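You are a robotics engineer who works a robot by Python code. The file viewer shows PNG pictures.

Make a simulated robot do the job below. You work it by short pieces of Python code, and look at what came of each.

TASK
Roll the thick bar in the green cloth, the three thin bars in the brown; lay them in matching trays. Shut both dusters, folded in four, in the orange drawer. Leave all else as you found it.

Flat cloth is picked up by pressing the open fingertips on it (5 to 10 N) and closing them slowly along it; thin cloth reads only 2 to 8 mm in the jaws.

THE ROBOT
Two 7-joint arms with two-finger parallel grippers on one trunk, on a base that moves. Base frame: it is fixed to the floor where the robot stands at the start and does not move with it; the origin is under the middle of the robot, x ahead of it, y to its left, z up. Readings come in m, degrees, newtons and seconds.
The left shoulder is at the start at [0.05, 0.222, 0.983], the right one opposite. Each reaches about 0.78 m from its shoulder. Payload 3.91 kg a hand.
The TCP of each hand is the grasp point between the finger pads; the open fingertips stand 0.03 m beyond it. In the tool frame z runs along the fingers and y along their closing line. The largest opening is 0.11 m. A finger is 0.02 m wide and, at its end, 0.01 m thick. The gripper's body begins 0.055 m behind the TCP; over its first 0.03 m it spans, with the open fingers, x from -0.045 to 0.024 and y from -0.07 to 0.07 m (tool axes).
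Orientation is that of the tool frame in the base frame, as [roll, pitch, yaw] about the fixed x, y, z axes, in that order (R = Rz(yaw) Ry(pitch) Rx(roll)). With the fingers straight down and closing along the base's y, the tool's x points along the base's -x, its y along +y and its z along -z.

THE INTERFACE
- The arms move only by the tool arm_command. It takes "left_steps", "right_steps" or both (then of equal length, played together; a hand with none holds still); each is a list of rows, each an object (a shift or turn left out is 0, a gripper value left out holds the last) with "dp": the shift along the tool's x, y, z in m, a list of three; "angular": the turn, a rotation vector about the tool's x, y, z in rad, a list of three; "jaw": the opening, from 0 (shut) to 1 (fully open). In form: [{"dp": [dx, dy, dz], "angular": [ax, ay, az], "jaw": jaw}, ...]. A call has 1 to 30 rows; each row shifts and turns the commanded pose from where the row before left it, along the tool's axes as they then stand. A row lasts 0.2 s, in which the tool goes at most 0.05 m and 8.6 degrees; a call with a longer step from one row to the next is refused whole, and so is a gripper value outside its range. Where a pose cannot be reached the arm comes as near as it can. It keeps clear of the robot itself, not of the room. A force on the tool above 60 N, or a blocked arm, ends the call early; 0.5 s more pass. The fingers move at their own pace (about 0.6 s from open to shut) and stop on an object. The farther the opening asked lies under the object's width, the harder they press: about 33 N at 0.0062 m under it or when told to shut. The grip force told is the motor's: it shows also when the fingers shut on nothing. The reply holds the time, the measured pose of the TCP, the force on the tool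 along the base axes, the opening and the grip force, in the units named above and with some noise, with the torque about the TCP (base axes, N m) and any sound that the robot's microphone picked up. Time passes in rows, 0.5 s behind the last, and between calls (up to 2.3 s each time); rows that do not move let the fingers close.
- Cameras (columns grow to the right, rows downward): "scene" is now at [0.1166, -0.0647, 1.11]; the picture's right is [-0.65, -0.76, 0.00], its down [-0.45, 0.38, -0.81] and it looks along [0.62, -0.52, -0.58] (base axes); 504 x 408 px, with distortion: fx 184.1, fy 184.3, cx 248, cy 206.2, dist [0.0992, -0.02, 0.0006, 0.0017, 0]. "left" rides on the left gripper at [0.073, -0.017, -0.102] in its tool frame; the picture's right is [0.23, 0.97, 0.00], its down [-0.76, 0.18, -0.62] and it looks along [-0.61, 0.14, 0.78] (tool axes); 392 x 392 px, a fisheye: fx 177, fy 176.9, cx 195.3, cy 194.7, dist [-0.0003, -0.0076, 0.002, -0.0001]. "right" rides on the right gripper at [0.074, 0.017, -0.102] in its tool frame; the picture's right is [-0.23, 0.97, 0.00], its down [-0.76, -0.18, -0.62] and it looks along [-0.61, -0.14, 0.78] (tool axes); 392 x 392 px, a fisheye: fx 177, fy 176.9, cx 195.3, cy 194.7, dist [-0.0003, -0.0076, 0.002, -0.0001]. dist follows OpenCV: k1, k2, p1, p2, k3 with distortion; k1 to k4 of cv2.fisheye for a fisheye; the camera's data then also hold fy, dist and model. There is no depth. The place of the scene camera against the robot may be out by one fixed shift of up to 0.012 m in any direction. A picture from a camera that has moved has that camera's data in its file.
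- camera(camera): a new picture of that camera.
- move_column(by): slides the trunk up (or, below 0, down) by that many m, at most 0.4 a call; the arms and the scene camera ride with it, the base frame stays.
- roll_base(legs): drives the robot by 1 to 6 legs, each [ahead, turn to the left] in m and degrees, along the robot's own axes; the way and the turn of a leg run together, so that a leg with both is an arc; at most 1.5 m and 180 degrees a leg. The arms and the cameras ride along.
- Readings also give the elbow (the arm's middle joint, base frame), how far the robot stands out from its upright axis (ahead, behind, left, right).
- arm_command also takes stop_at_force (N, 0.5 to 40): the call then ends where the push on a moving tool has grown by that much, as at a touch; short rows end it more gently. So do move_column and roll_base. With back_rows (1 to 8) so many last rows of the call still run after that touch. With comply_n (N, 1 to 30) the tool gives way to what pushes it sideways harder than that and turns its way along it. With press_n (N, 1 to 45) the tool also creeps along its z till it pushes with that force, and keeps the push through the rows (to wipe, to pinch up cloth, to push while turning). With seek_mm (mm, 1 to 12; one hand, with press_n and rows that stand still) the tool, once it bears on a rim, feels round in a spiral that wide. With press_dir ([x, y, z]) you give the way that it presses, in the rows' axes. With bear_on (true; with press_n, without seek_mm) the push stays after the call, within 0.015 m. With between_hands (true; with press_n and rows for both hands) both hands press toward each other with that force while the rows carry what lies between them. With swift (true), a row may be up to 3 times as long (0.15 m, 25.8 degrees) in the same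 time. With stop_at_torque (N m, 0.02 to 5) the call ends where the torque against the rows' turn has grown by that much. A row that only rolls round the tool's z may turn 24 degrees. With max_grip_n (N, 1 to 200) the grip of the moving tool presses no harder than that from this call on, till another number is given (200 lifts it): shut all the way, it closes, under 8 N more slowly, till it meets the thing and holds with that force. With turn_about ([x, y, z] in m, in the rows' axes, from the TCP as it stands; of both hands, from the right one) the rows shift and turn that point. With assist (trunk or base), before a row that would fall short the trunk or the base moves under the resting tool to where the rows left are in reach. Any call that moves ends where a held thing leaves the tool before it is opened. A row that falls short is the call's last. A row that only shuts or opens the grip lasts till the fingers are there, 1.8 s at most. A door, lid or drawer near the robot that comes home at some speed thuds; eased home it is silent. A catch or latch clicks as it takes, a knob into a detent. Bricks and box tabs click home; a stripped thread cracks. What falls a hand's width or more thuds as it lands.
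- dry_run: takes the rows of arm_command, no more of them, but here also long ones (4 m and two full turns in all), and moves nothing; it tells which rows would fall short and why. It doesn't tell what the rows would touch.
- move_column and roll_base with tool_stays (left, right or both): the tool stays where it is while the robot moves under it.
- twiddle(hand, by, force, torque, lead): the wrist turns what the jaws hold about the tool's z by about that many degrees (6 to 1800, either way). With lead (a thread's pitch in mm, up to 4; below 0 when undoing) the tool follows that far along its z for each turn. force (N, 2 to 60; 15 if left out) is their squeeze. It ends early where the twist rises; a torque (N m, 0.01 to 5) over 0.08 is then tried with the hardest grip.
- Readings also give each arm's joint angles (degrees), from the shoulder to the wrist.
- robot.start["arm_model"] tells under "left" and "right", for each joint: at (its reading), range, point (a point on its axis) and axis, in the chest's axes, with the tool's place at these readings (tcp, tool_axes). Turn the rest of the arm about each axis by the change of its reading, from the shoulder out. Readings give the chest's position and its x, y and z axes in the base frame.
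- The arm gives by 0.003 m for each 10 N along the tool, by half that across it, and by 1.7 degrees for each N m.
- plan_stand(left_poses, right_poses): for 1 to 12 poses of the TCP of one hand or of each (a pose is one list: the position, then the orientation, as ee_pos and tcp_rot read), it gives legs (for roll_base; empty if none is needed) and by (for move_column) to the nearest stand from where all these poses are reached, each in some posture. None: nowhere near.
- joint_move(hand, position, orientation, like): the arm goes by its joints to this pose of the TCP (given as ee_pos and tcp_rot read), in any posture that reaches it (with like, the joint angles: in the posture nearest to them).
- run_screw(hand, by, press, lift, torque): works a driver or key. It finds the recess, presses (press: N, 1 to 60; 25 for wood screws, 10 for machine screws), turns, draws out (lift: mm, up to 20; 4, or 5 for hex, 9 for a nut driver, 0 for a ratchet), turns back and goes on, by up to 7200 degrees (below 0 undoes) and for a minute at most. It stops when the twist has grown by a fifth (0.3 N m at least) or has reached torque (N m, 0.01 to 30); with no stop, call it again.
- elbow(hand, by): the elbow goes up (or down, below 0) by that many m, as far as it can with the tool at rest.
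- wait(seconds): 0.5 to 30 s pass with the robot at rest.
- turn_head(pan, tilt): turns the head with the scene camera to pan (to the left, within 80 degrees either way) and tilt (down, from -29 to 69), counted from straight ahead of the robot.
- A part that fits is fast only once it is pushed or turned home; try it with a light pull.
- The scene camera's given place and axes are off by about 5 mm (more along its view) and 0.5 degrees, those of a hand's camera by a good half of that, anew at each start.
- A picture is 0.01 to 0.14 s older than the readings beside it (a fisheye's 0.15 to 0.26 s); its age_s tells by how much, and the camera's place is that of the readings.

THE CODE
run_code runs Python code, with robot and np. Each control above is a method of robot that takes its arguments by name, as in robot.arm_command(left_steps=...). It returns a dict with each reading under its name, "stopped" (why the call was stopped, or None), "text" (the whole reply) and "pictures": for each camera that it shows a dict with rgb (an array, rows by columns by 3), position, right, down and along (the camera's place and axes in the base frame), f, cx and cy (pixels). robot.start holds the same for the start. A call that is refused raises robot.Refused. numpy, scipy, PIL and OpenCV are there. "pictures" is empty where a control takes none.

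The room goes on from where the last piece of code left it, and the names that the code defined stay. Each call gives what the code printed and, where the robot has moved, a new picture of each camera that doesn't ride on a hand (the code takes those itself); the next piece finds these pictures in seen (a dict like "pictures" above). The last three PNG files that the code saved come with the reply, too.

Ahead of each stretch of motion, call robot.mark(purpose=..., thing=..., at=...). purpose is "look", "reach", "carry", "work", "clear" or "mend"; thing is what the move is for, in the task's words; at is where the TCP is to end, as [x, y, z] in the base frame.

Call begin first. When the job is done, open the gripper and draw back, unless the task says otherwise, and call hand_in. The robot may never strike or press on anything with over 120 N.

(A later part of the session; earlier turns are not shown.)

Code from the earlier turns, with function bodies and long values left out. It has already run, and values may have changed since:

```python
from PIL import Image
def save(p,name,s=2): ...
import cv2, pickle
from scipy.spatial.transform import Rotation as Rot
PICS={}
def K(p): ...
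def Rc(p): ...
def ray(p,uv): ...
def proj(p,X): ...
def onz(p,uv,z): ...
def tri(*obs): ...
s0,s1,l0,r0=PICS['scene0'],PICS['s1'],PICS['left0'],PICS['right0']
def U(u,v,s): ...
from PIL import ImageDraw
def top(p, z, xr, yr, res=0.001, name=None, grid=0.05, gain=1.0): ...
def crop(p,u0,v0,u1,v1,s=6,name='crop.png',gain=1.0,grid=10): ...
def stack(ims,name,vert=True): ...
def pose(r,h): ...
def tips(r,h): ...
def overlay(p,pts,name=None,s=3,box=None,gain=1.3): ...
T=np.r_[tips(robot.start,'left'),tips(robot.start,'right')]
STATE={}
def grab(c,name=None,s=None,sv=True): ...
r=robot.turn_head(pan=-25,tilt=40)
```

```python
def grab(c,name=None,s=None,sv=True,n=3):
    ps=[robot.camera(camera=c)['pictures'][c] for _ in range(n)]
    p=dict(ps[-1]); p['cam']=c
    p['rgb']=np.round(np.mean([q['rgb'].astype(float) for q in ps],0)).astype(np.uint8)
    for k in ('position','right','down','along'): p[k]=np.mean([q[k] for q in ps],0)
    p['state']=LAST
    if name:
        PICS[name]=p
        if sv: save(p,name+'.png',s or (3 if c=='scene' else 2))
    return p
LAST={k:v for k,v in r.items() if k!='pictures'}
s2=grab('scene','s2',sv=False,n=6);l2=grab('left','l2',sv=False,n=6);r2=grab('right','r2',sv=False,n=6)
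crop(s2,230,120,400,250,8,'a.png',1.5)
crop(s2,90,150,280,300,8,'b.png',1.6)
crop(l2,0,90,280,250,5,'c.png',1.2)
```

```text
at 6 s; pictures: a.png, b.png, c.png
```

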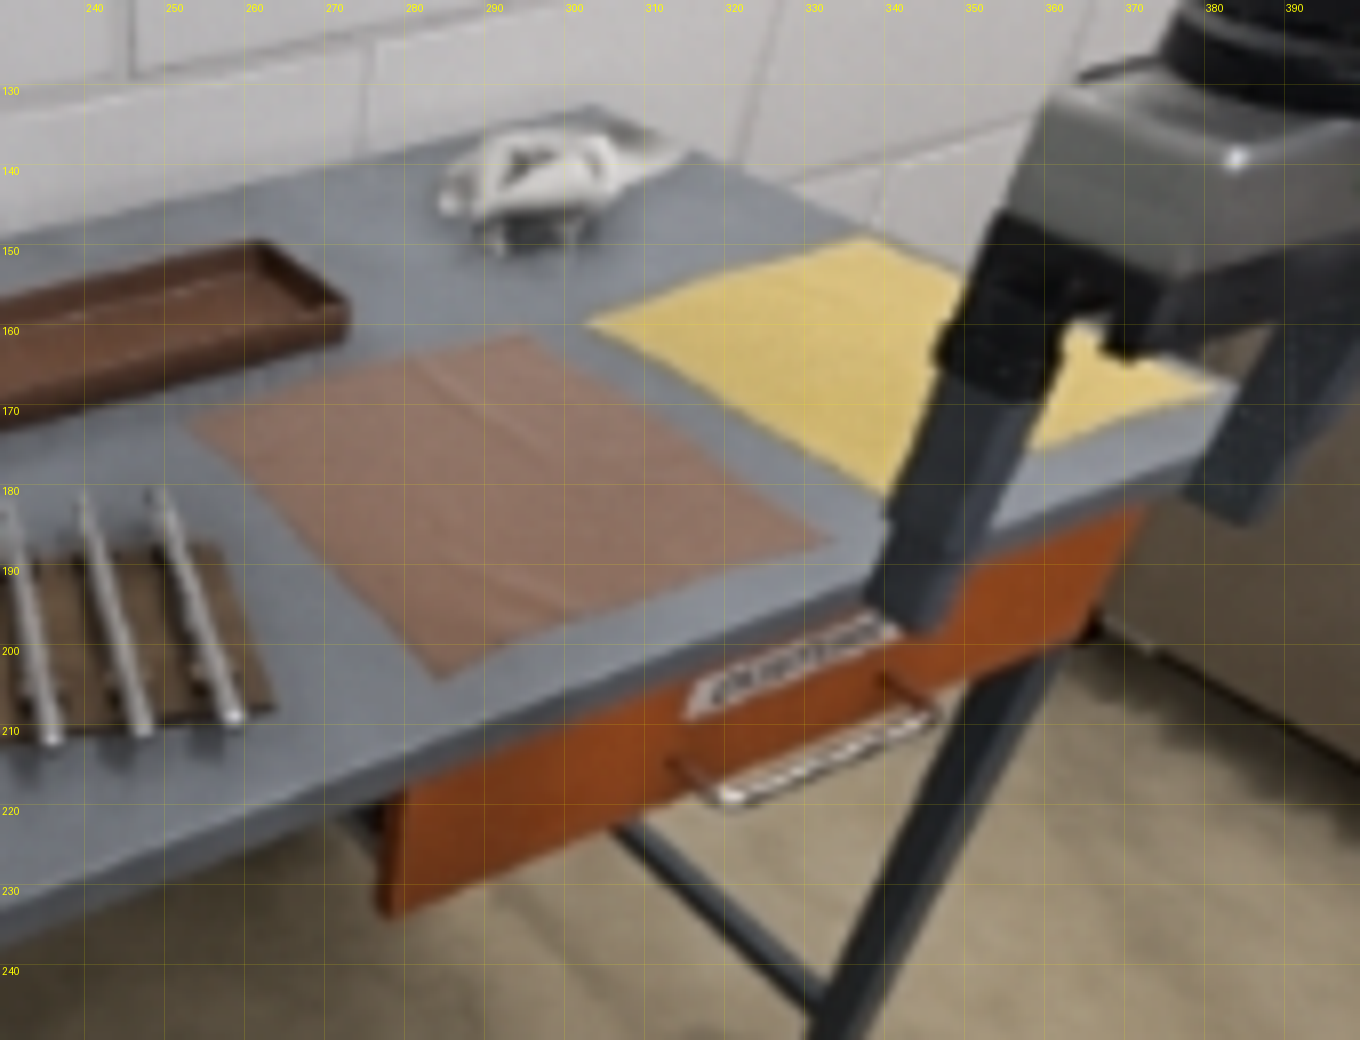

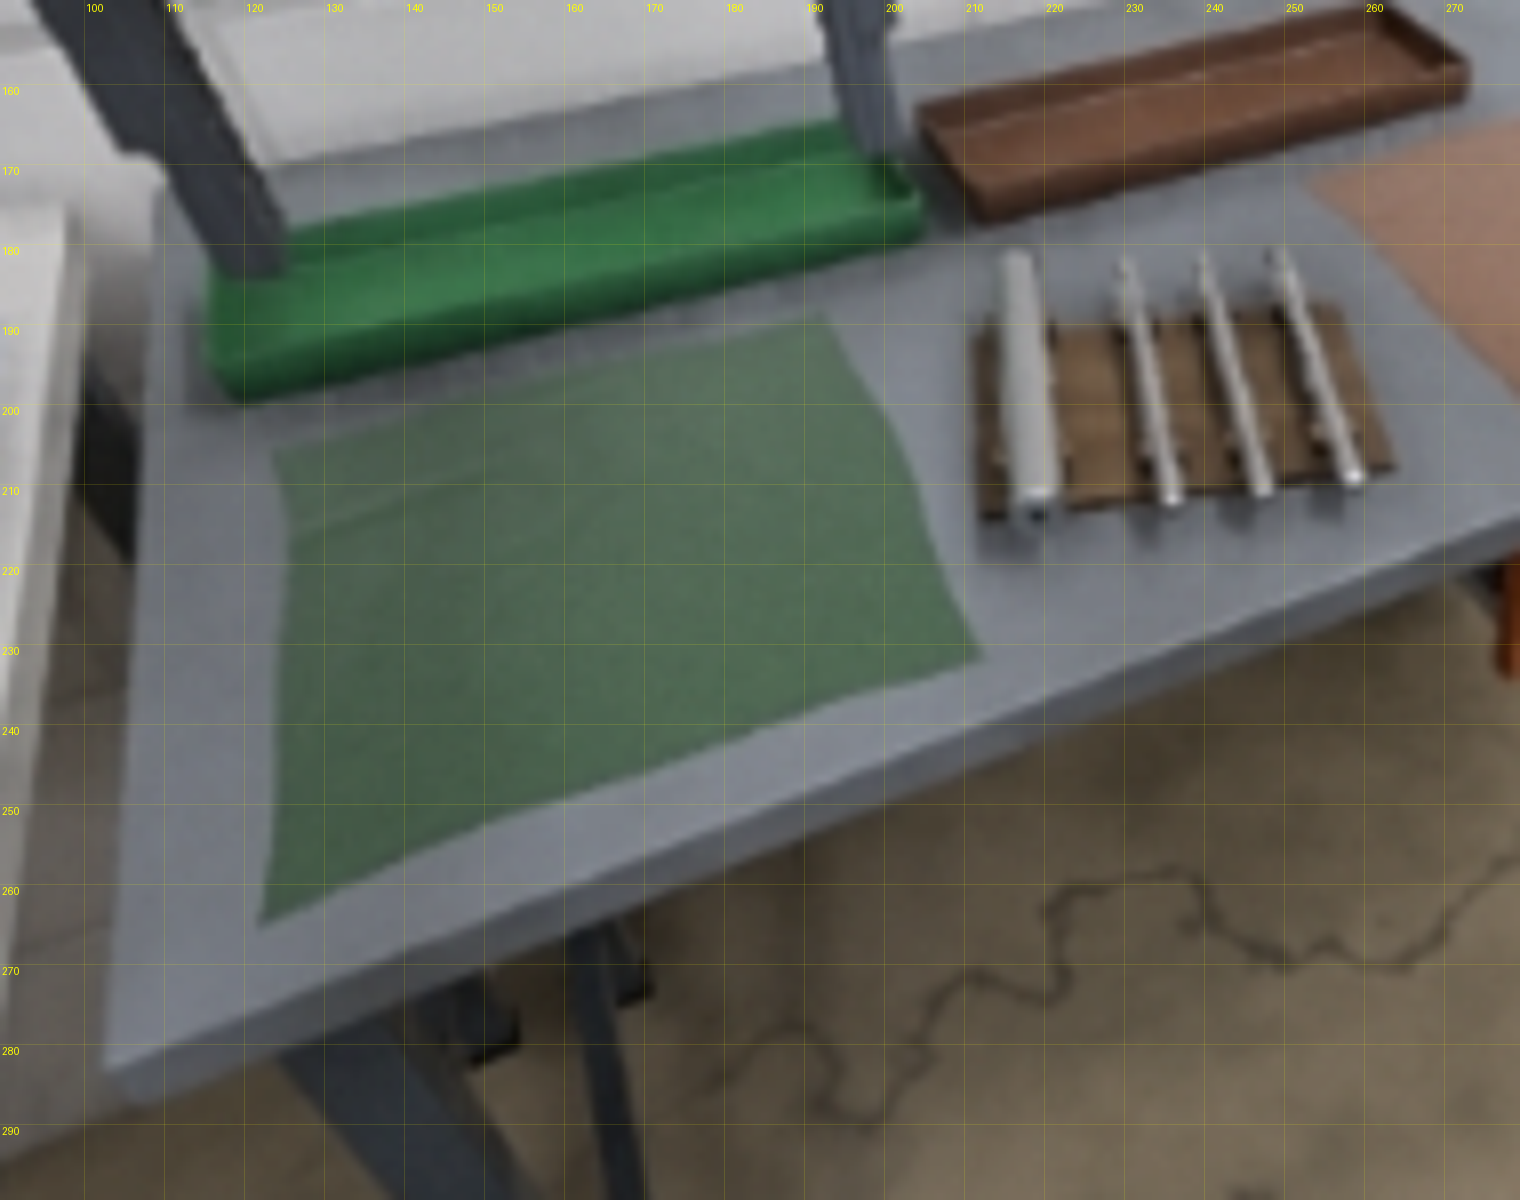

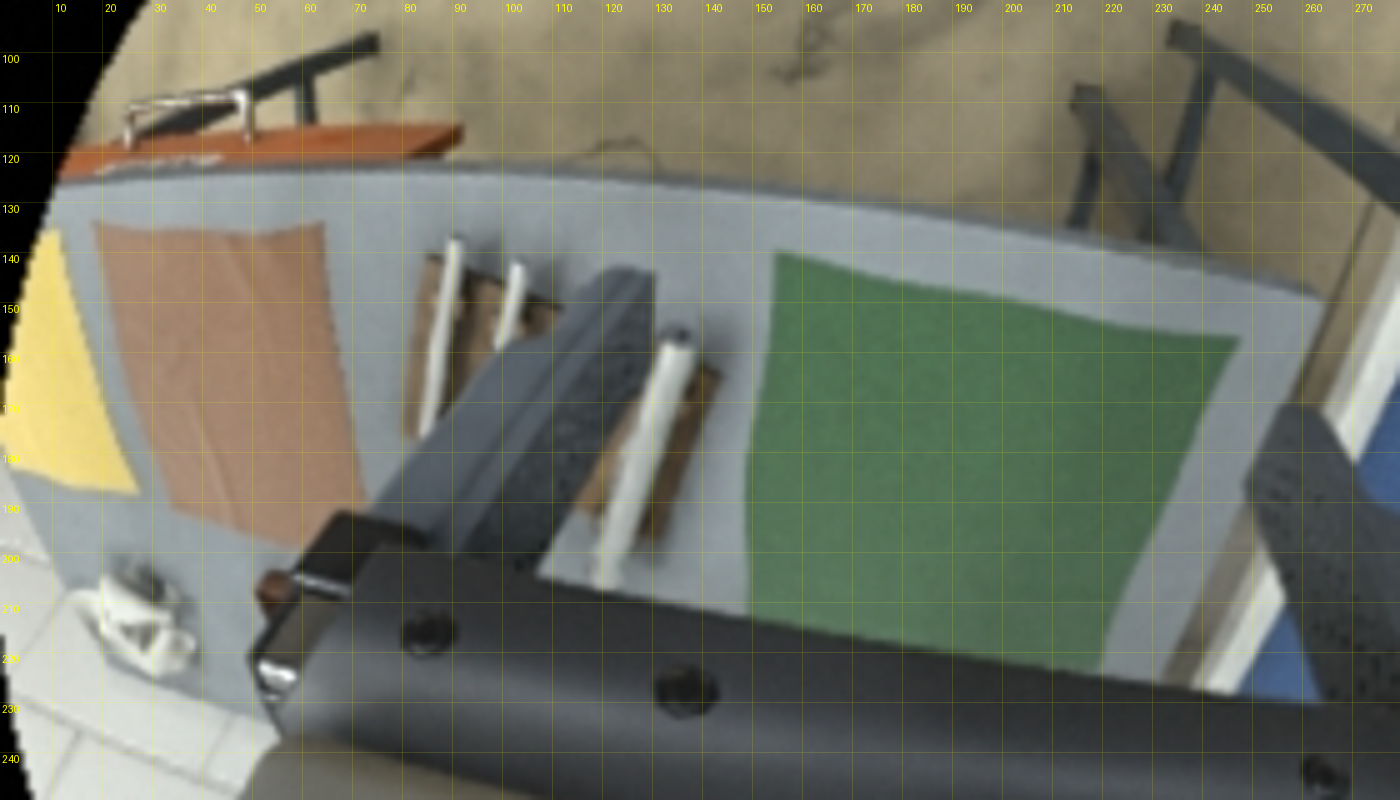

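```python
crop(r2,50,130,392,260,4,'a.png',1.1)
stack([crop(s0,0,110,330,260,4,None,1.5),crop(s1,230,110,504,240,5,None,1.5)],'b.png')
crop(l0,0,110,330,260,4,'c.png',1.2)
```

```text
at 6 s; pictures: a.png, b.png, c.png
```

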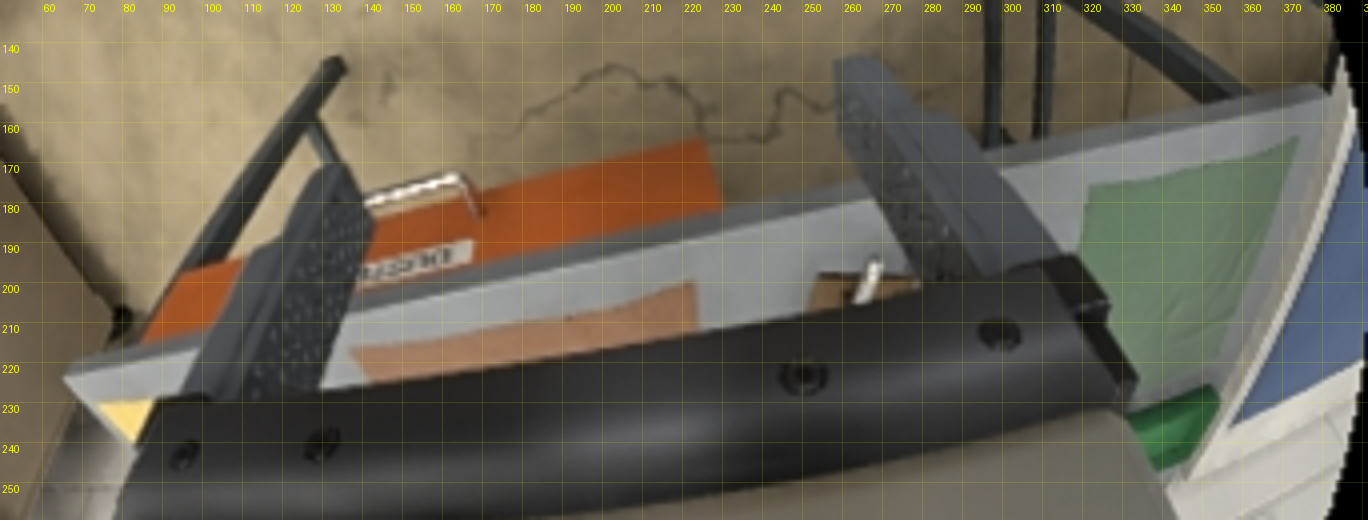

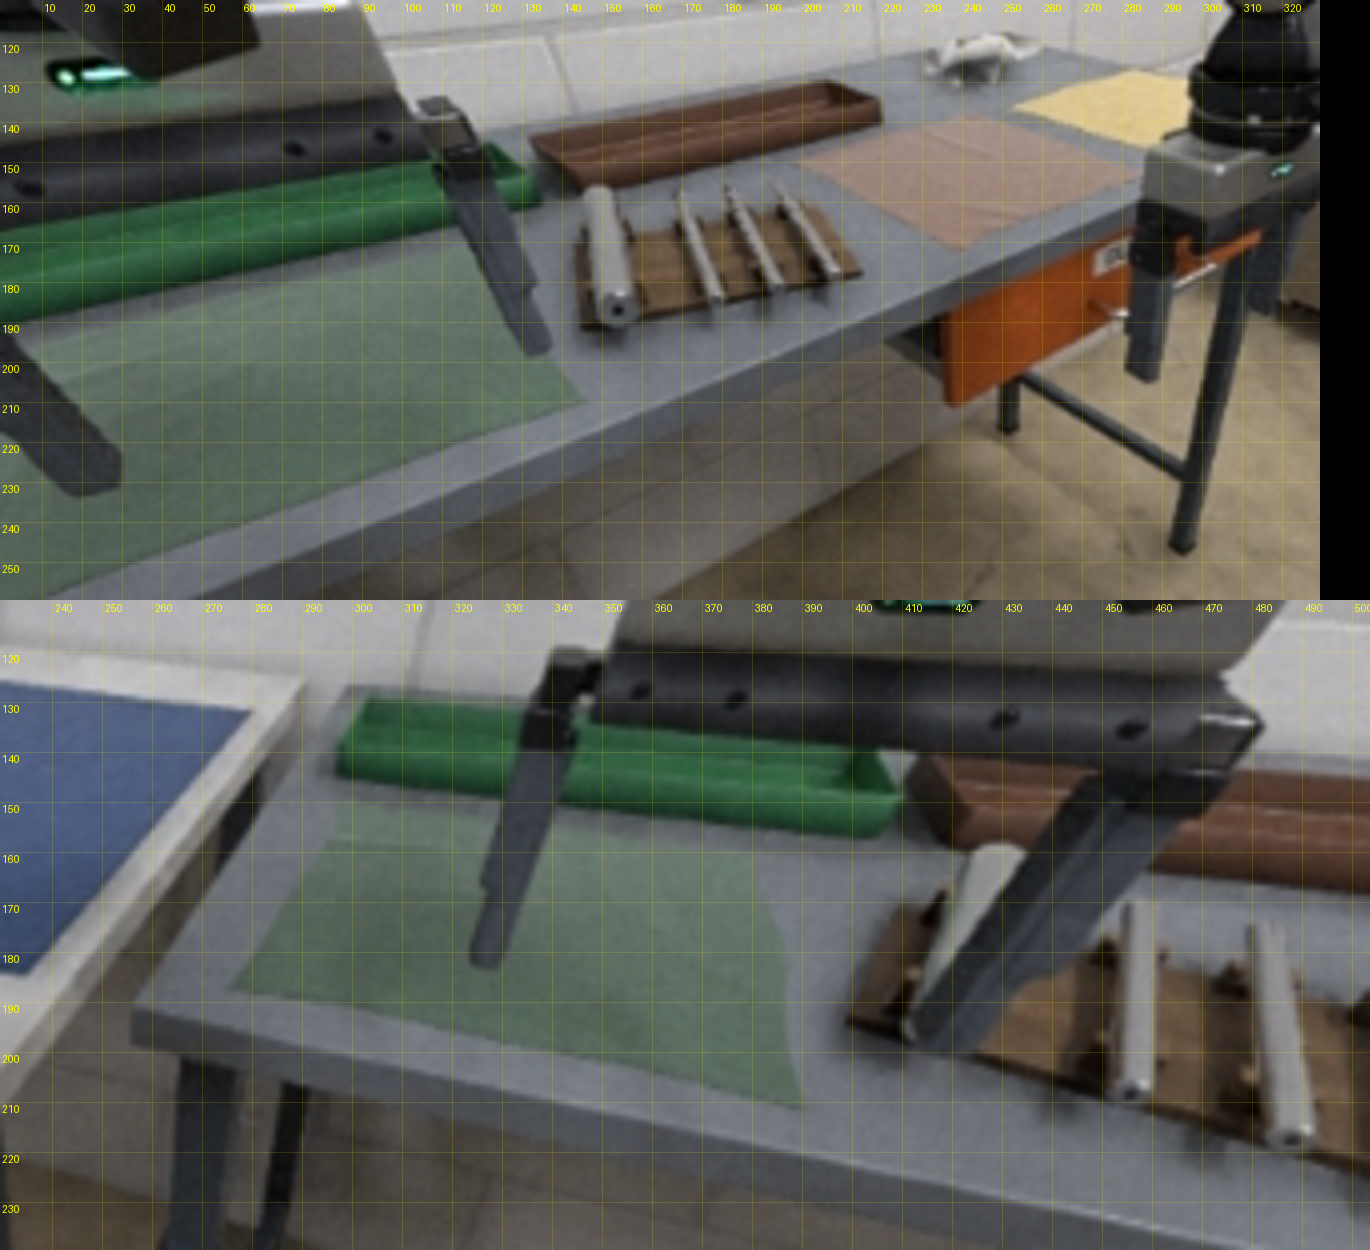

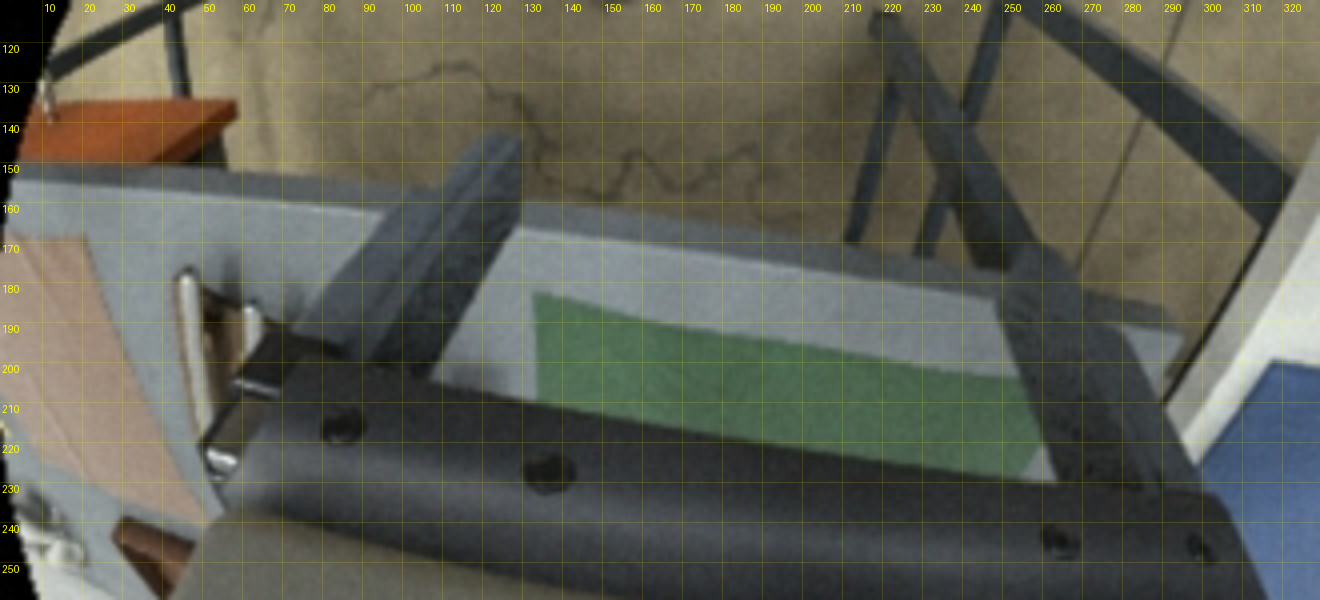

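```python
from scipy.optimize import least_squares
st0={k:v for k,v in robot.start.items() if k!='pictures'}
for q,c in((s0,'scene'),(s1,'scene'),(l0,'left'),(r0,'right')): q['cam']=c; q['state']=st0
PICS.update(s0=s0,l0=l0,r0=r0)
def C(u0,v0,s): return lambda x,y:(u0+x/s-.5,v0+y/s-.5)
A=C(230,120,8);B=C(90,150,8);L2=C(0,90,5);R2=C(50,130,4);S0=C(0,110,4);S1=C(230,110-120,5);L0=C(0,110,4);F3=C(0,0,3)
OBS=[]
def add(pic,f,**k):
    for n,xy in k.items(): OBS.append((pic,n,np.array(f(*xy))))
add('s2',B,gNR=(986,659),gNL=(257,929),gFL=(270,450),gFR=(826,311),tNL=(102,1071),hole=(1038,514),thin3=(1354,477))
add('s2',A,bNL=(441,682),bNR=(836,541),bFR=(527,334),bFL=(183,422),yFL=(583,322),yFR=(868,235),yNR=(1228,387),dBL=(392,917),hL=(732,797))
add('l2',L2,gNR=(776,251),gNL=(1243,338),tNL=(1323,300),bNL=(324,221),bNR=(92,222),bFR=(173,507),yFL=(140,494),dBL=(462,124),hL=(243,95),hole=(677,334),thin3=(455,240))
add('r2',R2,gNR=(1089,185),gNL=(1300,135),tNL=(1327,95),bNL=(696,281),bNR=(349,345),yNR=(97,402),dBL=(705,138),hL=(458,178),thin3=(875,261),tNR=(63,378))
add('s0',S0,gNR=(588,400),bNL=(962,250),bFL=(797,165),bFR=(975,116),yFL=(1012,107),dBL=(955,407),hole=(618,310),thin3=(833,271))
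add('s1',S1,gNR=(806,1110),gNL=(226,989),tNL=(131,1009),gFR=(753,853),gFL=(340,802))
add('l0',L0,gNR=(533,291),bNL=(86,234),tNL=(1181,335),dBL=(236,100),thin3=(187,271))
# screws: hand, index (0: -b,1:-a,2:+a,3:+b)
SCR=[]
for i,xy in enumerate([(343,427),(549,472),(1059,542),(1200,549)]): SCR.append(('l0','left',i,np.array(L0(*xy))))
for i,xy in enumerate([(184,454),(322,445),(803,377),(999,335)]): SCR.append(('r2','right',i,np.array(R2(*xy))))
for i,xy in enumerate([(383,136),(295,148),(30,188)]): SCR.append(('s0','left',i,np.array(S0(*xy))))
for i,xy in enumerate([(1130,730),(1005,719),(734,699),(640,691)]): SCR.append(('s1','left',i,np.array(S1(*xy))))
for i,xy in enumerate([(541,343),(491,348),(358,358),(296,364)]): SCR.append(('s2','left',i,np.array(F3(*xy))))
TIP=[('s0','right',1,S0(1145,374)),('s0','right',-1,S0(1266,308)),('s2','right',1,A(900,612)),('s2','right',-1,A(1222,508)),('s0','left',-1,S0(538,345)),('s1','left',1,S1(486,956))]
CAL={'shift':np.zeros(3),'scene':np.zeros(6),'left':np.zeros(6),'right':np.zeros(6)}
def cor(p,cal=None):
    if p.get('cor'): return p
    cal=cal or CAL; q=dict(p); R=Rc(p); e=cal[p['cam']]
    pos=p['position']+R@e[:3]
    if p['cam']=='scene':
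        hd=np.radians(p['state']['robot x, y, heading'][2])
        pos=pos+Rot.from_euler('z',hd).apply(cal['shift'])
    R=R@Rot.from_rotvec(e[3:]).as_matrix()
    q.update(position=pos,right=R[:,0],down=R[:,1],along=R[:,2],cor=True); return q
def BA(verbose=True,zfix=None):
    names=sorted(set(o[1] for o in OBS))
    flat=[n for n in names if n[0] in 'gbyt' and n[1] in 'NF']
    X0=[]
    for n in names:
        ob=[(cor(PICS[a]),uv) for a,m,uv in OBS if m==n]
        X0.append(tri(*ob)[0] if len(ob)>1 else onz(ob[0][0],ob[0][1],0.84)[0])
    x0=np.r_[CAL['shift'],CAL['scene'],CAL['left'],CAL['right'],[0.02,0.03,0.05,-0.065],0.84,np.ravel(X0)]
    def un(x): return {'shift':x[:3],'scene':x[3:9],'left':x[9:15],'right':x[15:21]},x[21:25],x[25],dict(zip(names,x[26:].reshape(-1,3)))
    def res(x,det=False):
        cal,sc,zt,X=un(x); cp={k:cor(PICS[k],cal) for k in set([o[0] for o in OBS]+[o[0] for o in SCR])}
        o=[];lab=[]
        for a,n,uv in OBS: o.append((proj(cp[a],X[n])[0]-uv)/0.5); lab.append((a,n))
        for a,h,i,uv in SCR:
            P,R=pose(PICS[a]['state'],h); w=P+R@np.array([sc[0],[-sc[2],-sc[1],sc[1],sc[2]][i],sc[3]])
            o.append((proj(cp[a],w)[0]-uv)/0.6); lab.append((a,h,i))
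        for a,h,sg,uv in TIP:
            P,R=pose(PICS[a]['state'],h); w=P+R@np.array([0,sg*(PICS[a]['state'][h+'_opening']/2+.004),0.03])
            o.append((proj(cp[a],w)[0]-uv)/1.5); lab.append((a,h,'tip',sg))
        if det: return [(l,np.round(v,1)) for l,v in zip(lab,o) if np.abs(v).max()>1.8]
        o.append(cal['shift']/0.006);o.append(cal['scene']/np.array([.004,.004,.007,.007,.007,.007]))
        for h in('left','right'): o.append(cal[h]/np.array([.002,.002,.004,.004,.004,.004]))
        for n in flat: o.append([(X[n][2]-zt-(0 if n[0]=='t' else 0.001))/0.0005])
        if zfix: o.append([(zt-zfix)/0.001])
        return np.concatenate(o)
    s=least_squares(res,x0,loss='soft_l1',f_scale=1.5,x_scale=0.01)
    cal,sc,zt,X=un(s.x); CAL.update(cal)
    if verbose:
        print('cost',s.cost,'zt',zt,'screws',sc)
        for k,v in cal.items(): print(k,np.round(v[:3]*1000,1),np.round(np.degrees(v[3:]),2))
        for n in names: print(n,np.round(X[n],4))
        print(res(s.x,True))
    return zt,X
np.set_printoptions(suppress=True,precision=4,linewidth=160)
ZT,XP=BA()
```

```text
cost 31.959805407434928 zt 0.8168227886535071 screws [ 0.0221  0.0253  0.046  -0.0633]
shift [-3.2 -0.7 -7.4] []
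scene [ 0.9  4.7 -2.7] [-0.78 -0.03  0.05]
left [2.2 0.5 0.9] [-0.15  0.12 -0.11]
right [-0.3  1.8 -4.1] [-0.25 -0.2  -0.02]
bFL [ 0.8417 -0.4046  0.8178]
bFR [ 0.8497 -0.6614  0.8178]
bNL [ 0.5667 -0.4088  0.8179]
bNR [ 0.5749 -0.6683  0.8178]
dBL [ 0.5411 -0.3797  0.6803]
gFL [0.8243 0.1582 0.8178]
gFR [ 0.833  -0.105   0.8179]
gNL [0.5403 0.1533 0.8179]
gNR [ 0.5497 -0.1096  0.8181]
hL [ 0.5106 -0.5711  0.7183]
hole [ 0.5936 -0.1505  0.8477]
tNL [0.5046 0.1925 0.8166]
tNR [ 0.5617 -1.0052  0.8168]
thin3 [ 0.5586 -0.2903  0.8422]
yFL [ 0.8453 -0.711   0.8178]
yFR [ 0.8631 -0.973   0.8178]
yNR [ 0.5984 -0.9878  0.8178]
[(('l2', 'hole'), array([2. , 0.3])), (('r2', 'tNL'), array([1.8, 0.2])), (('s0', 'bNL'), array([-2.3,  1.1])), (('s0', 'thin3'), array([1.8, 0.6])), (('l0', 'thin3'), array([-0.1,  2. ]))]
at 6 s; pictures: none, as the robot has not moved
```

```python
top(cor(s2),ZT,(0.45,1.15),(-1.1,0.3),0.001,'a.png',gain=1.5)
stack([top(cor(s2),0.845,(0.5,0.9),(-0.42,-0.05),0.0007,gain=1.5),top(cor(l2),0.845,(0.5,0.9),(-0.42,-0.05),0.0007,gain=1.2),top(cor(s0),0.845,(0.5,0.9),(-0.42,-0.05),0.0007,gain=1.5)],'b.png',False)
```

```text
at 6 s; pictures: a.png, b.png
```

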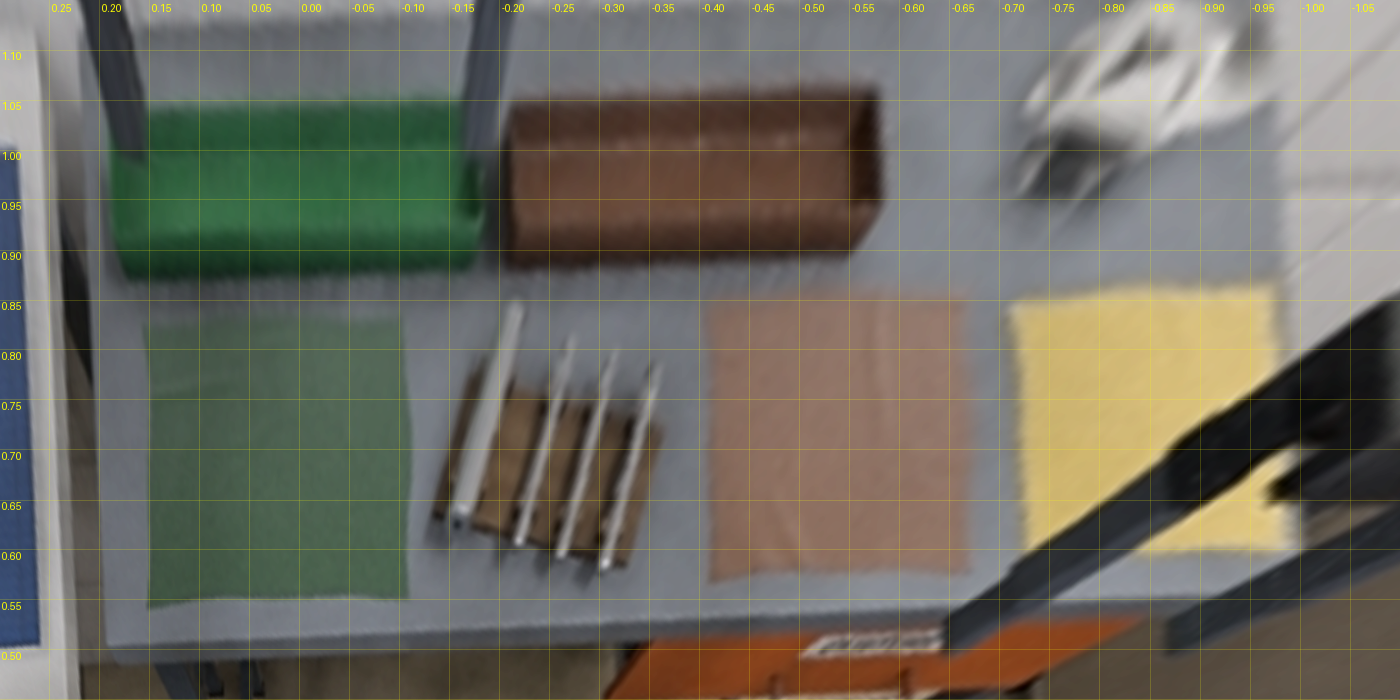

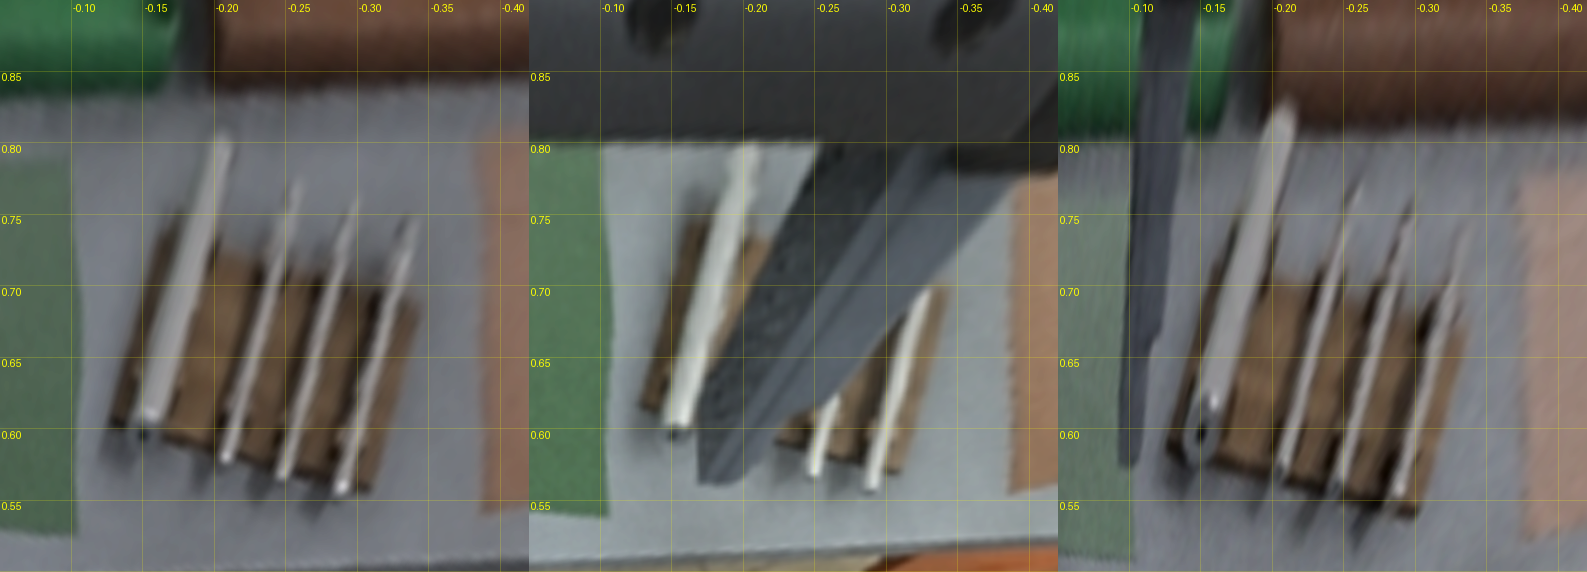

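```python
from scipy.spatial.transform import Slerp
AM=robot.start['arm_model']
def fk(h,q,allp=False):
    m=AM[h]; R=np.eye(3); t=np.zeros(3); pts=[]
    for i in range(7):
        a=np.array(m['axis'][i]); a=a/np.linalg.norm(a); p=np.array(m['point'][i])
        pts.append(R@p+t)
        Ri=Rot.from_rotvec(a*np.radians(q[i]-m['at'][i])).as_matrix()
        t=R@(p-Ri@p)+t; R=R@Ri
    P=R@np.array(m['tcp'])+t; Rt=R@np.array(m['tool_axes']).T
    return (P,Rt,pts) if allp else (P,Rt)
print(fk('left',LAST['left_joint angles']),fk('right',LAST['right_joint angles']))
HD=2.7  # heading of the bench normal
def Rz(a): return Rot.from_euler('z',a,degrees=True).as_matrix()
def Ry(a): return Rot.from_euler('y',a,degrees=True).as_matrix()
def Rx(a): return Rot.from_euler('x',a,degrees=True).as_matrix()
def down(cam,lean=0,hd=None):
    """fingers down, camera (tool +x) toward heading cam (relative to the bench normal); lean>0 swings the fingertips away from the robot"""
    hd=HD if hd is None else hd
    return Rz(hd)@Ry(-lean)@Rz(cam)@np.diag([1.,-1,-1])
def ik(h,P,R,stand,q0=None,n=12):
    bx,by,bh,cz=stand; Pc=Rz(-bh)@(np.array(P)-[bx,by,cz]); Rcc=Rz(-bh)@R
    rg=np.array(AM[h]['range']); out=[]
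    rs=np.random.RandomState(0)
    for k in range(n):
        q=np.array(q0,float) if (k==0 and q0 is not None) else rg[:,0]+(rg[:,1]-rg[:,0])*rs.uniform(.15,.85,7)
        def f(q):
            p,r_=fk(h,q); return np.r_[(p-Pc)*1000,Rot.from_matrix(r_@Rcc.T).as_rotvec()*300,((q-rg.mean(1))/(rg[:,1]-rg[:,0])*2)**3*0.5]
        s=least_squares(f,np.clip(q,rg[:,0]+.1,rg[:,1]-.1),bounds=(rg[:,0],rg[:,1]),max_nfev=60)
        if np.linalg.norm(s.fun[:6])<2:
            if not any(np.abs(s.x-o[0]).max()<8 for o in out): out.append((np.round(s.x),np.round(Rz(bh)@fk(h,s.x,True)[2][3]+[bx,by,cz],2)))
    return out
st=(0.25,-0.25,2.7,1.183)
tests=[('left',[0.69,-0.175,0.86],down(160)),('left',[0.6,0.02,0.85],down(90)),('right',[0.56,-0.05,0.85],down(-90)),('left',[0.59,0.02,0.86],down(0,68)),('left',[0.85,0.02,0.86],down(0,68)),('left',[0.83,0.02,0.85],down(90)),('left',[0.94,0.0,0.86],down(90,25)),('left',[0.58,-0.47,0.85],down(90))]
for h,P,R in tests:
    print(h,P); [print('   ',o) for o in ik(h,P,R,st,LAST[h+'_joint angles'],5)]
c=cor(s2)
print('cage foot',onz(c,[F3(1270,895),F3(1300,915)],0),'bin wheel',onz(c,[F3(1345,745),F3(1105,598)],0),'leg',onz(c,[F3(988,790),F3(545,1048)],0))
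```

```text
(array([ 0.4352, -0.0276, -0.0271]), array([[-1.    , -0.0001,  0.0016],
       [-0.0001,  1.    ,  0.0005],
       [-0.0016,  0.0005, -1.    ]])) (array([ 0.3289, -0.4276, -0.1146]), array([[-1.    ,  0.0008, -0.0005],
       [ 0.0008,  1.    ,  0.0006],
       [ 0.0005,  0.0006, -1.    ]]))
left [0.69, -0.175, 0.86]
    (array([  81.,   20., -103.,   88.,  -99.,   74., -130.]), array([0.57, 0.07, 1.13]))
    (array([  51.,   16.,  -62.,   88.,   52., -101.,   39.]), array([0.52, 0.05, 1.01]))
left [0.6, 0.02, 0.85]
    (array([  38.,   58.,  -57.,  116., -118.,   89.,  141.]), array([0.39, 0.22, 1.05]))
right [0.56, -0.05, 0.85]
    (array([  52.,  -21.,  -79.,   68., -133.,   97.,  172.]), array([ 0.52, -0.33,  1.02]))
left [0.59, 0.02, 0.86]
    (array([ -35.,  -10.,   12.,  130., -151.,   30.,  -32.]), array([ 0.14, -0.08,  0.93]))
    (array([  49.,   68., -116.,  130.,  -44.,  -74.,  -63.]), array([0.37, 0.25, 1.09]))
    (array([-11.,  63., -47., 130., 134.,  56.,  98.]), array([0.26, 0.23, 1.04]))
left [0.85, 0.02, 0.86]
    (array([ 44.,  42., -70.,  84., -16., -39., -92.]), array([0.45, 0.17, 1.02]))
    (array([  23.,  -23.,   34.,   84., -164.,   37.,  -52.]), array([ 0.42, -0.13,  0.93]))
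    (array([ 45.,  42., -72.,  84., 164.,  39.,  89.]), array([0.45, 0.17, 1.02]))
    (array([ 18., -12.,  17.,  84.,  11., -34., 151.]), array([ 0.4 , -0.07,  0.91]))
left [0.83, 0.02, 0.85]
    (array([ 76.,  23., -92.,  42., -93.,  75., 110.]), array([0.56, 0.08, 1.11]))
    (array([ 64., -16.,  57.,  42., 125.,  87.,  70.]), array([ 0.56, -0.08,  1.07]))
left [0.94, 0.0, 0.86]
left [0.58, -0.47, 0.85]
cage foot [[ 0.1755 -1.3146  0.    ]
 [ 0.1277 -1.3261  0.    ]] bin wheel [[ 0.3434 -1.9011  0.    ]
 [ 1.0387 -1.901   0.    ]] leg [[ 0.6024 -0.9575  0.    ]
 [ 0.5471  0.1691  0.    ]]
at 6 s; pictures: none, as the robot has not moved
```

```python
F2=C(0,0,2)
print('white table corner',tri((cor(s2),F3(222,1050)),(cor(l2),F2(583,228)),(cor(s1),F3(663,655))))
print('white leg',onz(cor(s2),[F3(488,1180)],0))
print('wheels',onz(cor(l0),[F2(372,70),F2(505,108)],0.1),onz(cor(r0),[F2(465,45),F2(565,108)],0.1))
print(tri((cor(l0),F2(372,48)),(cor(r0),F2(562,88)),(cor(l2),F2(381,43)),(cor(r2),F2(527,70))))
st=(0.22,-0.07,2.7,1.183)
tests=[('left',[0.69,-0.175,0.86],down(160)),('left',[0.6,0.02,0.85],down(90)),('right',[0.56,-0.05,0.85],down(-90)),('left',[0.56,0.09,0.85],down(90)),('left',[0.59,0.02,0.86],down(0,68)),('left',[0.85,0.02,0.86],down(0,68)),('right',[0.59,0.02,0.86],down(0,68)),('right',[0.85,0.02,0.86],down(0,68)),('right',[0.69,-0.175,0.86],down(160)),('right',[0.69,-0.175,0.86],down(-20))]
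for h,P,R in tests:
    print(h,P); [print('   ',o) for o in ik(h,P,R,st,LAST[h+'_joint angles'],5)]
```

```text
white table corner (array([0.3774, 0.2283, 0.8111]), [array([ 0.8, -0.9]), array([-0.1, -0.1]), array([-0.7, -0. ])])
white leg [[0.4203 0.2743 0.    ]]
wheels [[ 0.1528 -0.14    0.1   ]
 [ 0.1576  0.2042  0.1   ]] [[ 0.0128 -0.1866  0.1   ]
 [ 0.1894  0.03    0.1   ]]
(array([ 0.1477, -0.121 ,  0.4354]), [array([ 1.1, -9.3]), array([ 2.9, -9.4]), array([-1.4,  7. ]), array([-1.5,  7.5])])
left [0.69, -0.175, 0.86]
    (array([  75.,  -17.,  -97.,   44.,  -98.,   79., -137.]), array([0.53, 0.06, 1.11]))
    (array([ 63., -19., -70.,  44.,  51., -90.,  38.]), array([0.51, 0.05, 1.06]))
left [0.6, 0.02, 0.85]
    (array([  53.,   26.,  -73.,  104., -123.,   96.,  160.]), array([0.48, 0.28, 1.02]))
right [0.56, -0.05, 0.85]
    (array([  51.,   14.,  -76.,  103., -127.,  100.,  171.]), array([ 0.51, -0.33,  1.  ]))
left [0.56, 0.09, 0.85]
    (array([  48.,   42.,  -71.,  117., -122.,   94.,  159.]), array([0.43, 0.35, 1.03]))
left [0.59, 0.02, 0.86]
    (array([  -6.,   20.,  -52.,  120.,  -51.,  -63., -115.]), array([0.24, 0.24, 0.9 ]))
    (array([-10.,  16., -47., 120., 128.,  59.,  61.]), array([0.22, 0.22, 0.9 ]))
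    (array([-26.,  -4., -30., 120., 127.,  38.,  40.]), array([0.15, 0.12, 0.91]))
left [0.85, 0.02, 0.86]
    (array([ 30.,   1., -37.,  69., 147.,  41.,  57.]), array([0.42, 0.15, 0.93]))
right [0.59, 0.02, 0.86]
    (array([  2.,  -4., -63.,  98., 119.,  71.,  67.]), array([ 0.3 , -0.25,  0.89]))
    (array([ -12.,  -13.,  -50.,   98.,  -72.,  -55., -120.]), array([ 0.23, -0.21,  0.9 ]))
    (array([  75.,  -15., -132.,   98., -164.,  104.,  136.]), array([ 0.55, -0.18,  1.1 ]))
    (array([ -9., -11., -53.,  98., 110.,  59.,  61.]), array([ 0.25, -0.22,  0.9 ]))
right [0.85, 0.02, 0.86]
    (array([ 42., -14., -49.,  45., 138.,  46.,  76.]), array([ 0.47, -0.19,  0.98]))
    (array([  40.,  -16.,  -44.,   45.,  -47.,  -44., -106.]), array([ 0.47, -0.18,  0.98]))
    (array([  74.,  -13., -128.,   45., -164.,   54.,  118.]), array([ 0.55, -0.19,  1.09]))
right [0.69, -0.175, 0.86]
    (array([  27.,  -21.,    4.,   89.,  157.,  115., -164.]), array([ 0.42, -0.18,  0.94]))
    (array([ 74.,  31., -93.,  89.,  77., -79.,  79.]), array([ 0.54, -0.41,  1.11]))
right [0.69, -0.175, 0.86]
    (array([  70.,   31.,  -87.,   89., -107.,   83.,   78.]), array([ 0.54, -0.42,  1.09]))
    (array([  78.,   31.,  -99.,   89., -100.,   75.,   80.]), array([ 0.55, -0.41,  1.13]))
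    (array([ 27., -21.,   4.,  89., 157., 115.,  16.]), array([ 0.42, -0.18,  0.95]))
at 6 s; pictures: none, as the robot has not moved
```

```python
def upd(r,show=True):
    global LAST
    LAST={**LAST,**{k:v for k,v in r.items() if k!='pictures'}}
    if show: brief()
    return r
def brief():
    r=LAST
    print('t',r['time'],'stopped:',r['stopped'],'base',r['robot x, y, heading'],'chest',r['chest position'][2])
    for h in('left','right'):
        print(' ',h,r[h+'_ee_pos'],r[h+'_tcp_rot'],'F',r[h+'_wrist_force'],'open',r[h+'_opening'],'grip',r[h+'_gripper_force'],'q',np.round(r[h+'_joint angles']).astype(int).tolist(),'elb',r[h+'_elbow'])
    known=('time','left_','right_','trunk travel','robot x','stands out','chest ','head pan')
    for l in r['text'].split('\n'):
        if l.strip() and not l.startswith(known): print('  >>',l)
robot.mark(purpose="reach",thing="the thick bar",at=[0.51,-0.41,1.07])
upd(robot.roll_base(legs=[[0.18,3.1]]))
upd(robot.turn_head(pan=-12,tilt=52),False)
s3=grab('scene','s3');l3=grab('left','l3');r3=grab('right','r3')
```

```text
t 8.2 stopped: None base [0.1817, 0.0077, 3.2] chest 1.1833
  left [0.617, 0.0011, 1.1562] [180.0, 0.0, -176.9] F [0.4, -1.2, 0.6] open 0.1099 grip 0.1 q [105, 6, -79, 76, -78, 106, -107] elb [0.504, 0.254, 1.264]
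  right [0.5324, -0.4041, 1.0688] [180.0, 0.0, -176.9] F [-0.2, 0.6, 0.7] open 0.1099 grip 0.0 q [12, 106, -9, 114, 106, -87, 20] elb [0.26, -0.5, 1.267]
at 9 s; pictures: scene, s3.png, l3.png, r3.png
```

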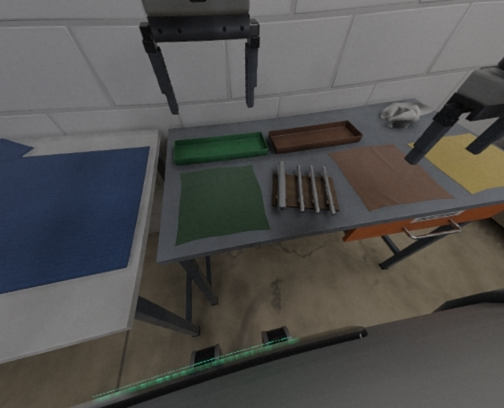

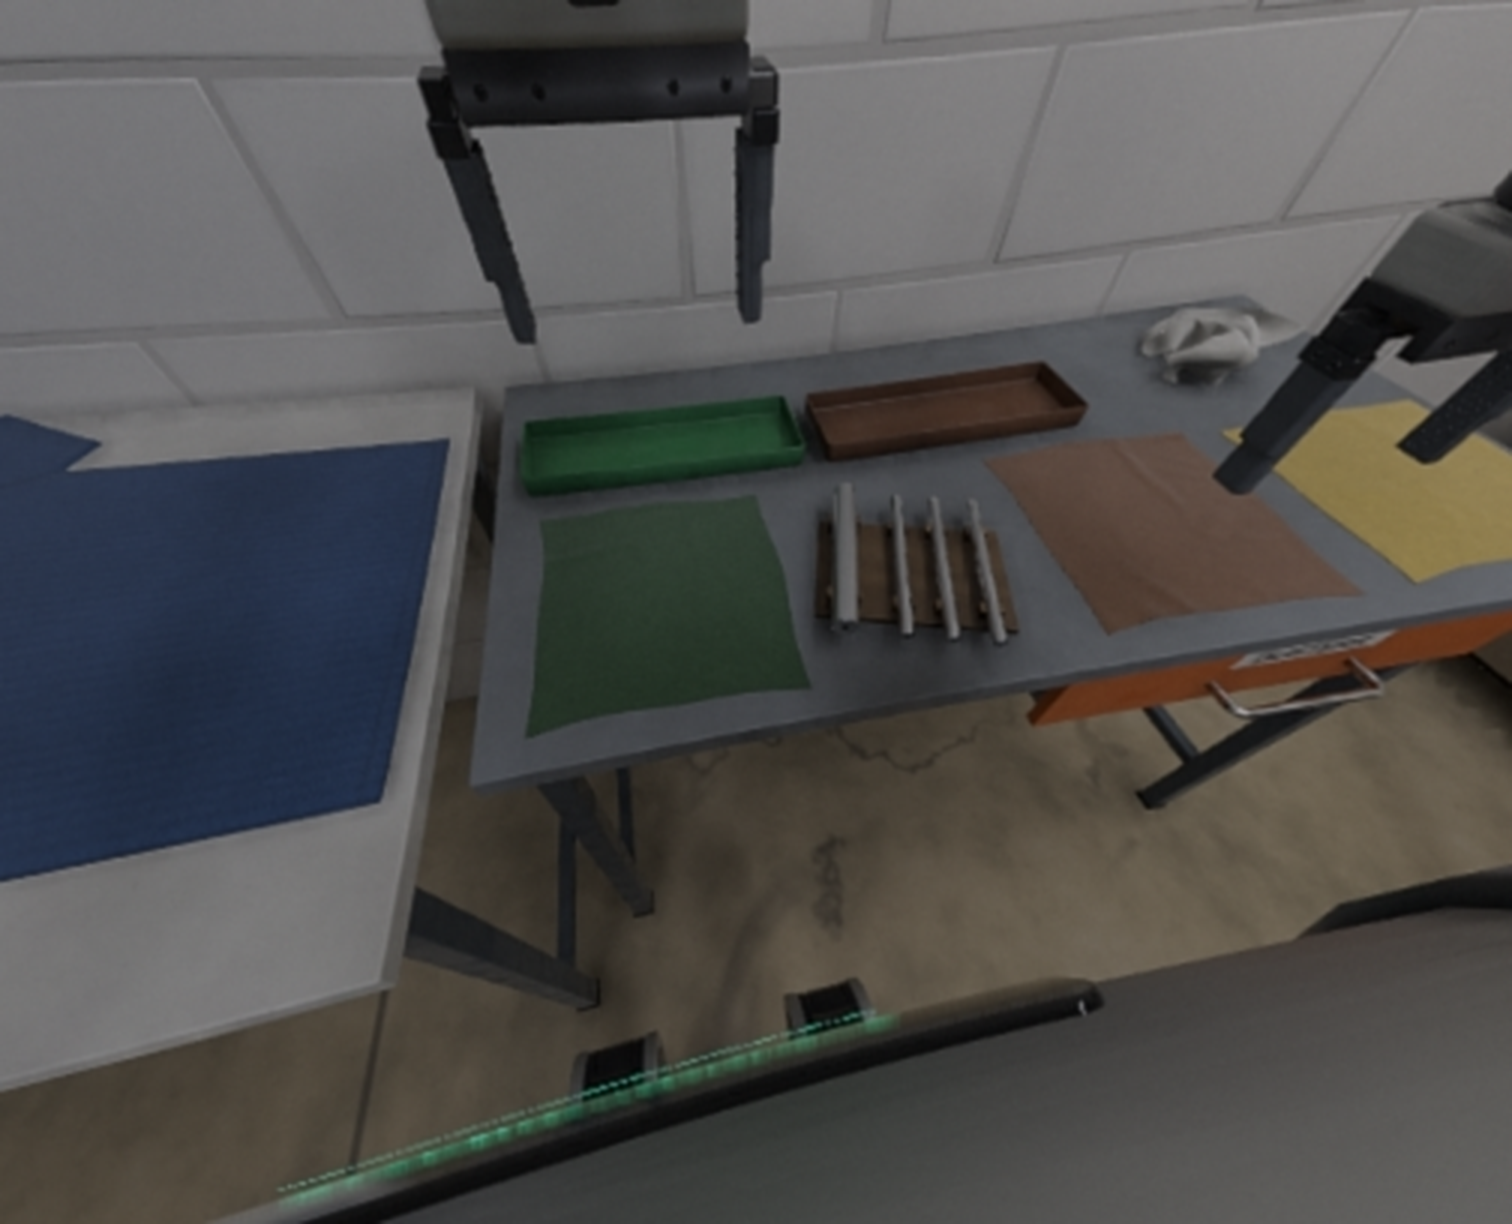

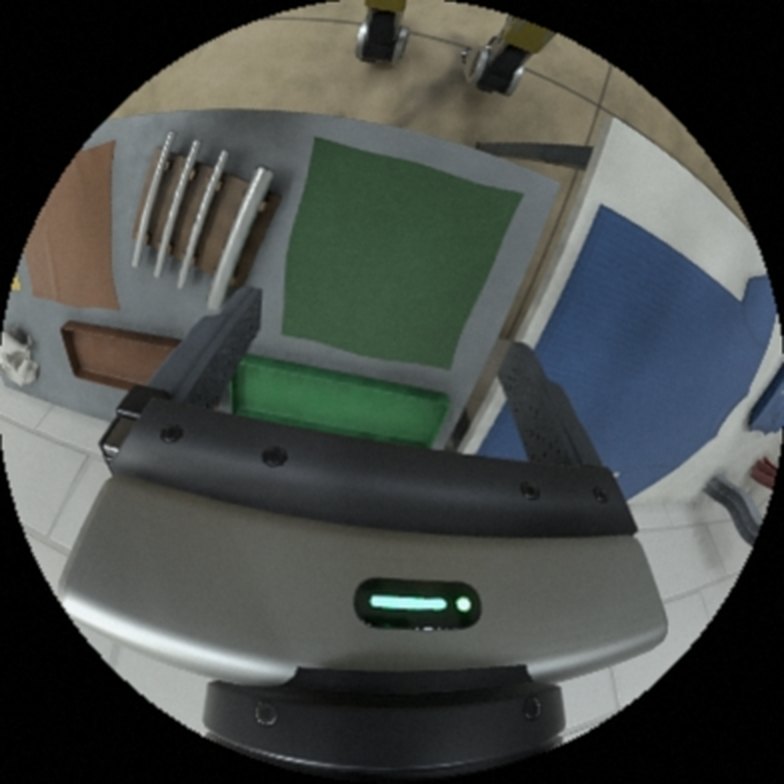

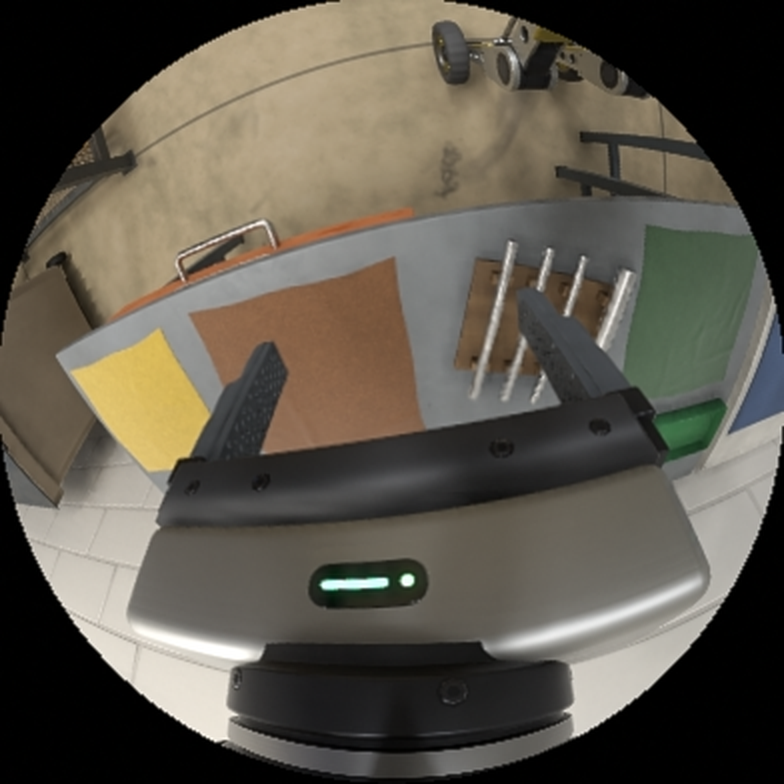

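```python
crop(s3,150,120,370,270,7,'a.png',1.7)
crop(l3,20,50,290,230,5,'b.png',1.4)
crop(r3,20,95,392,240,4,'c.png',1.1)
```

```text
at 9 s; pictures: a.png, b.png, c.png
```

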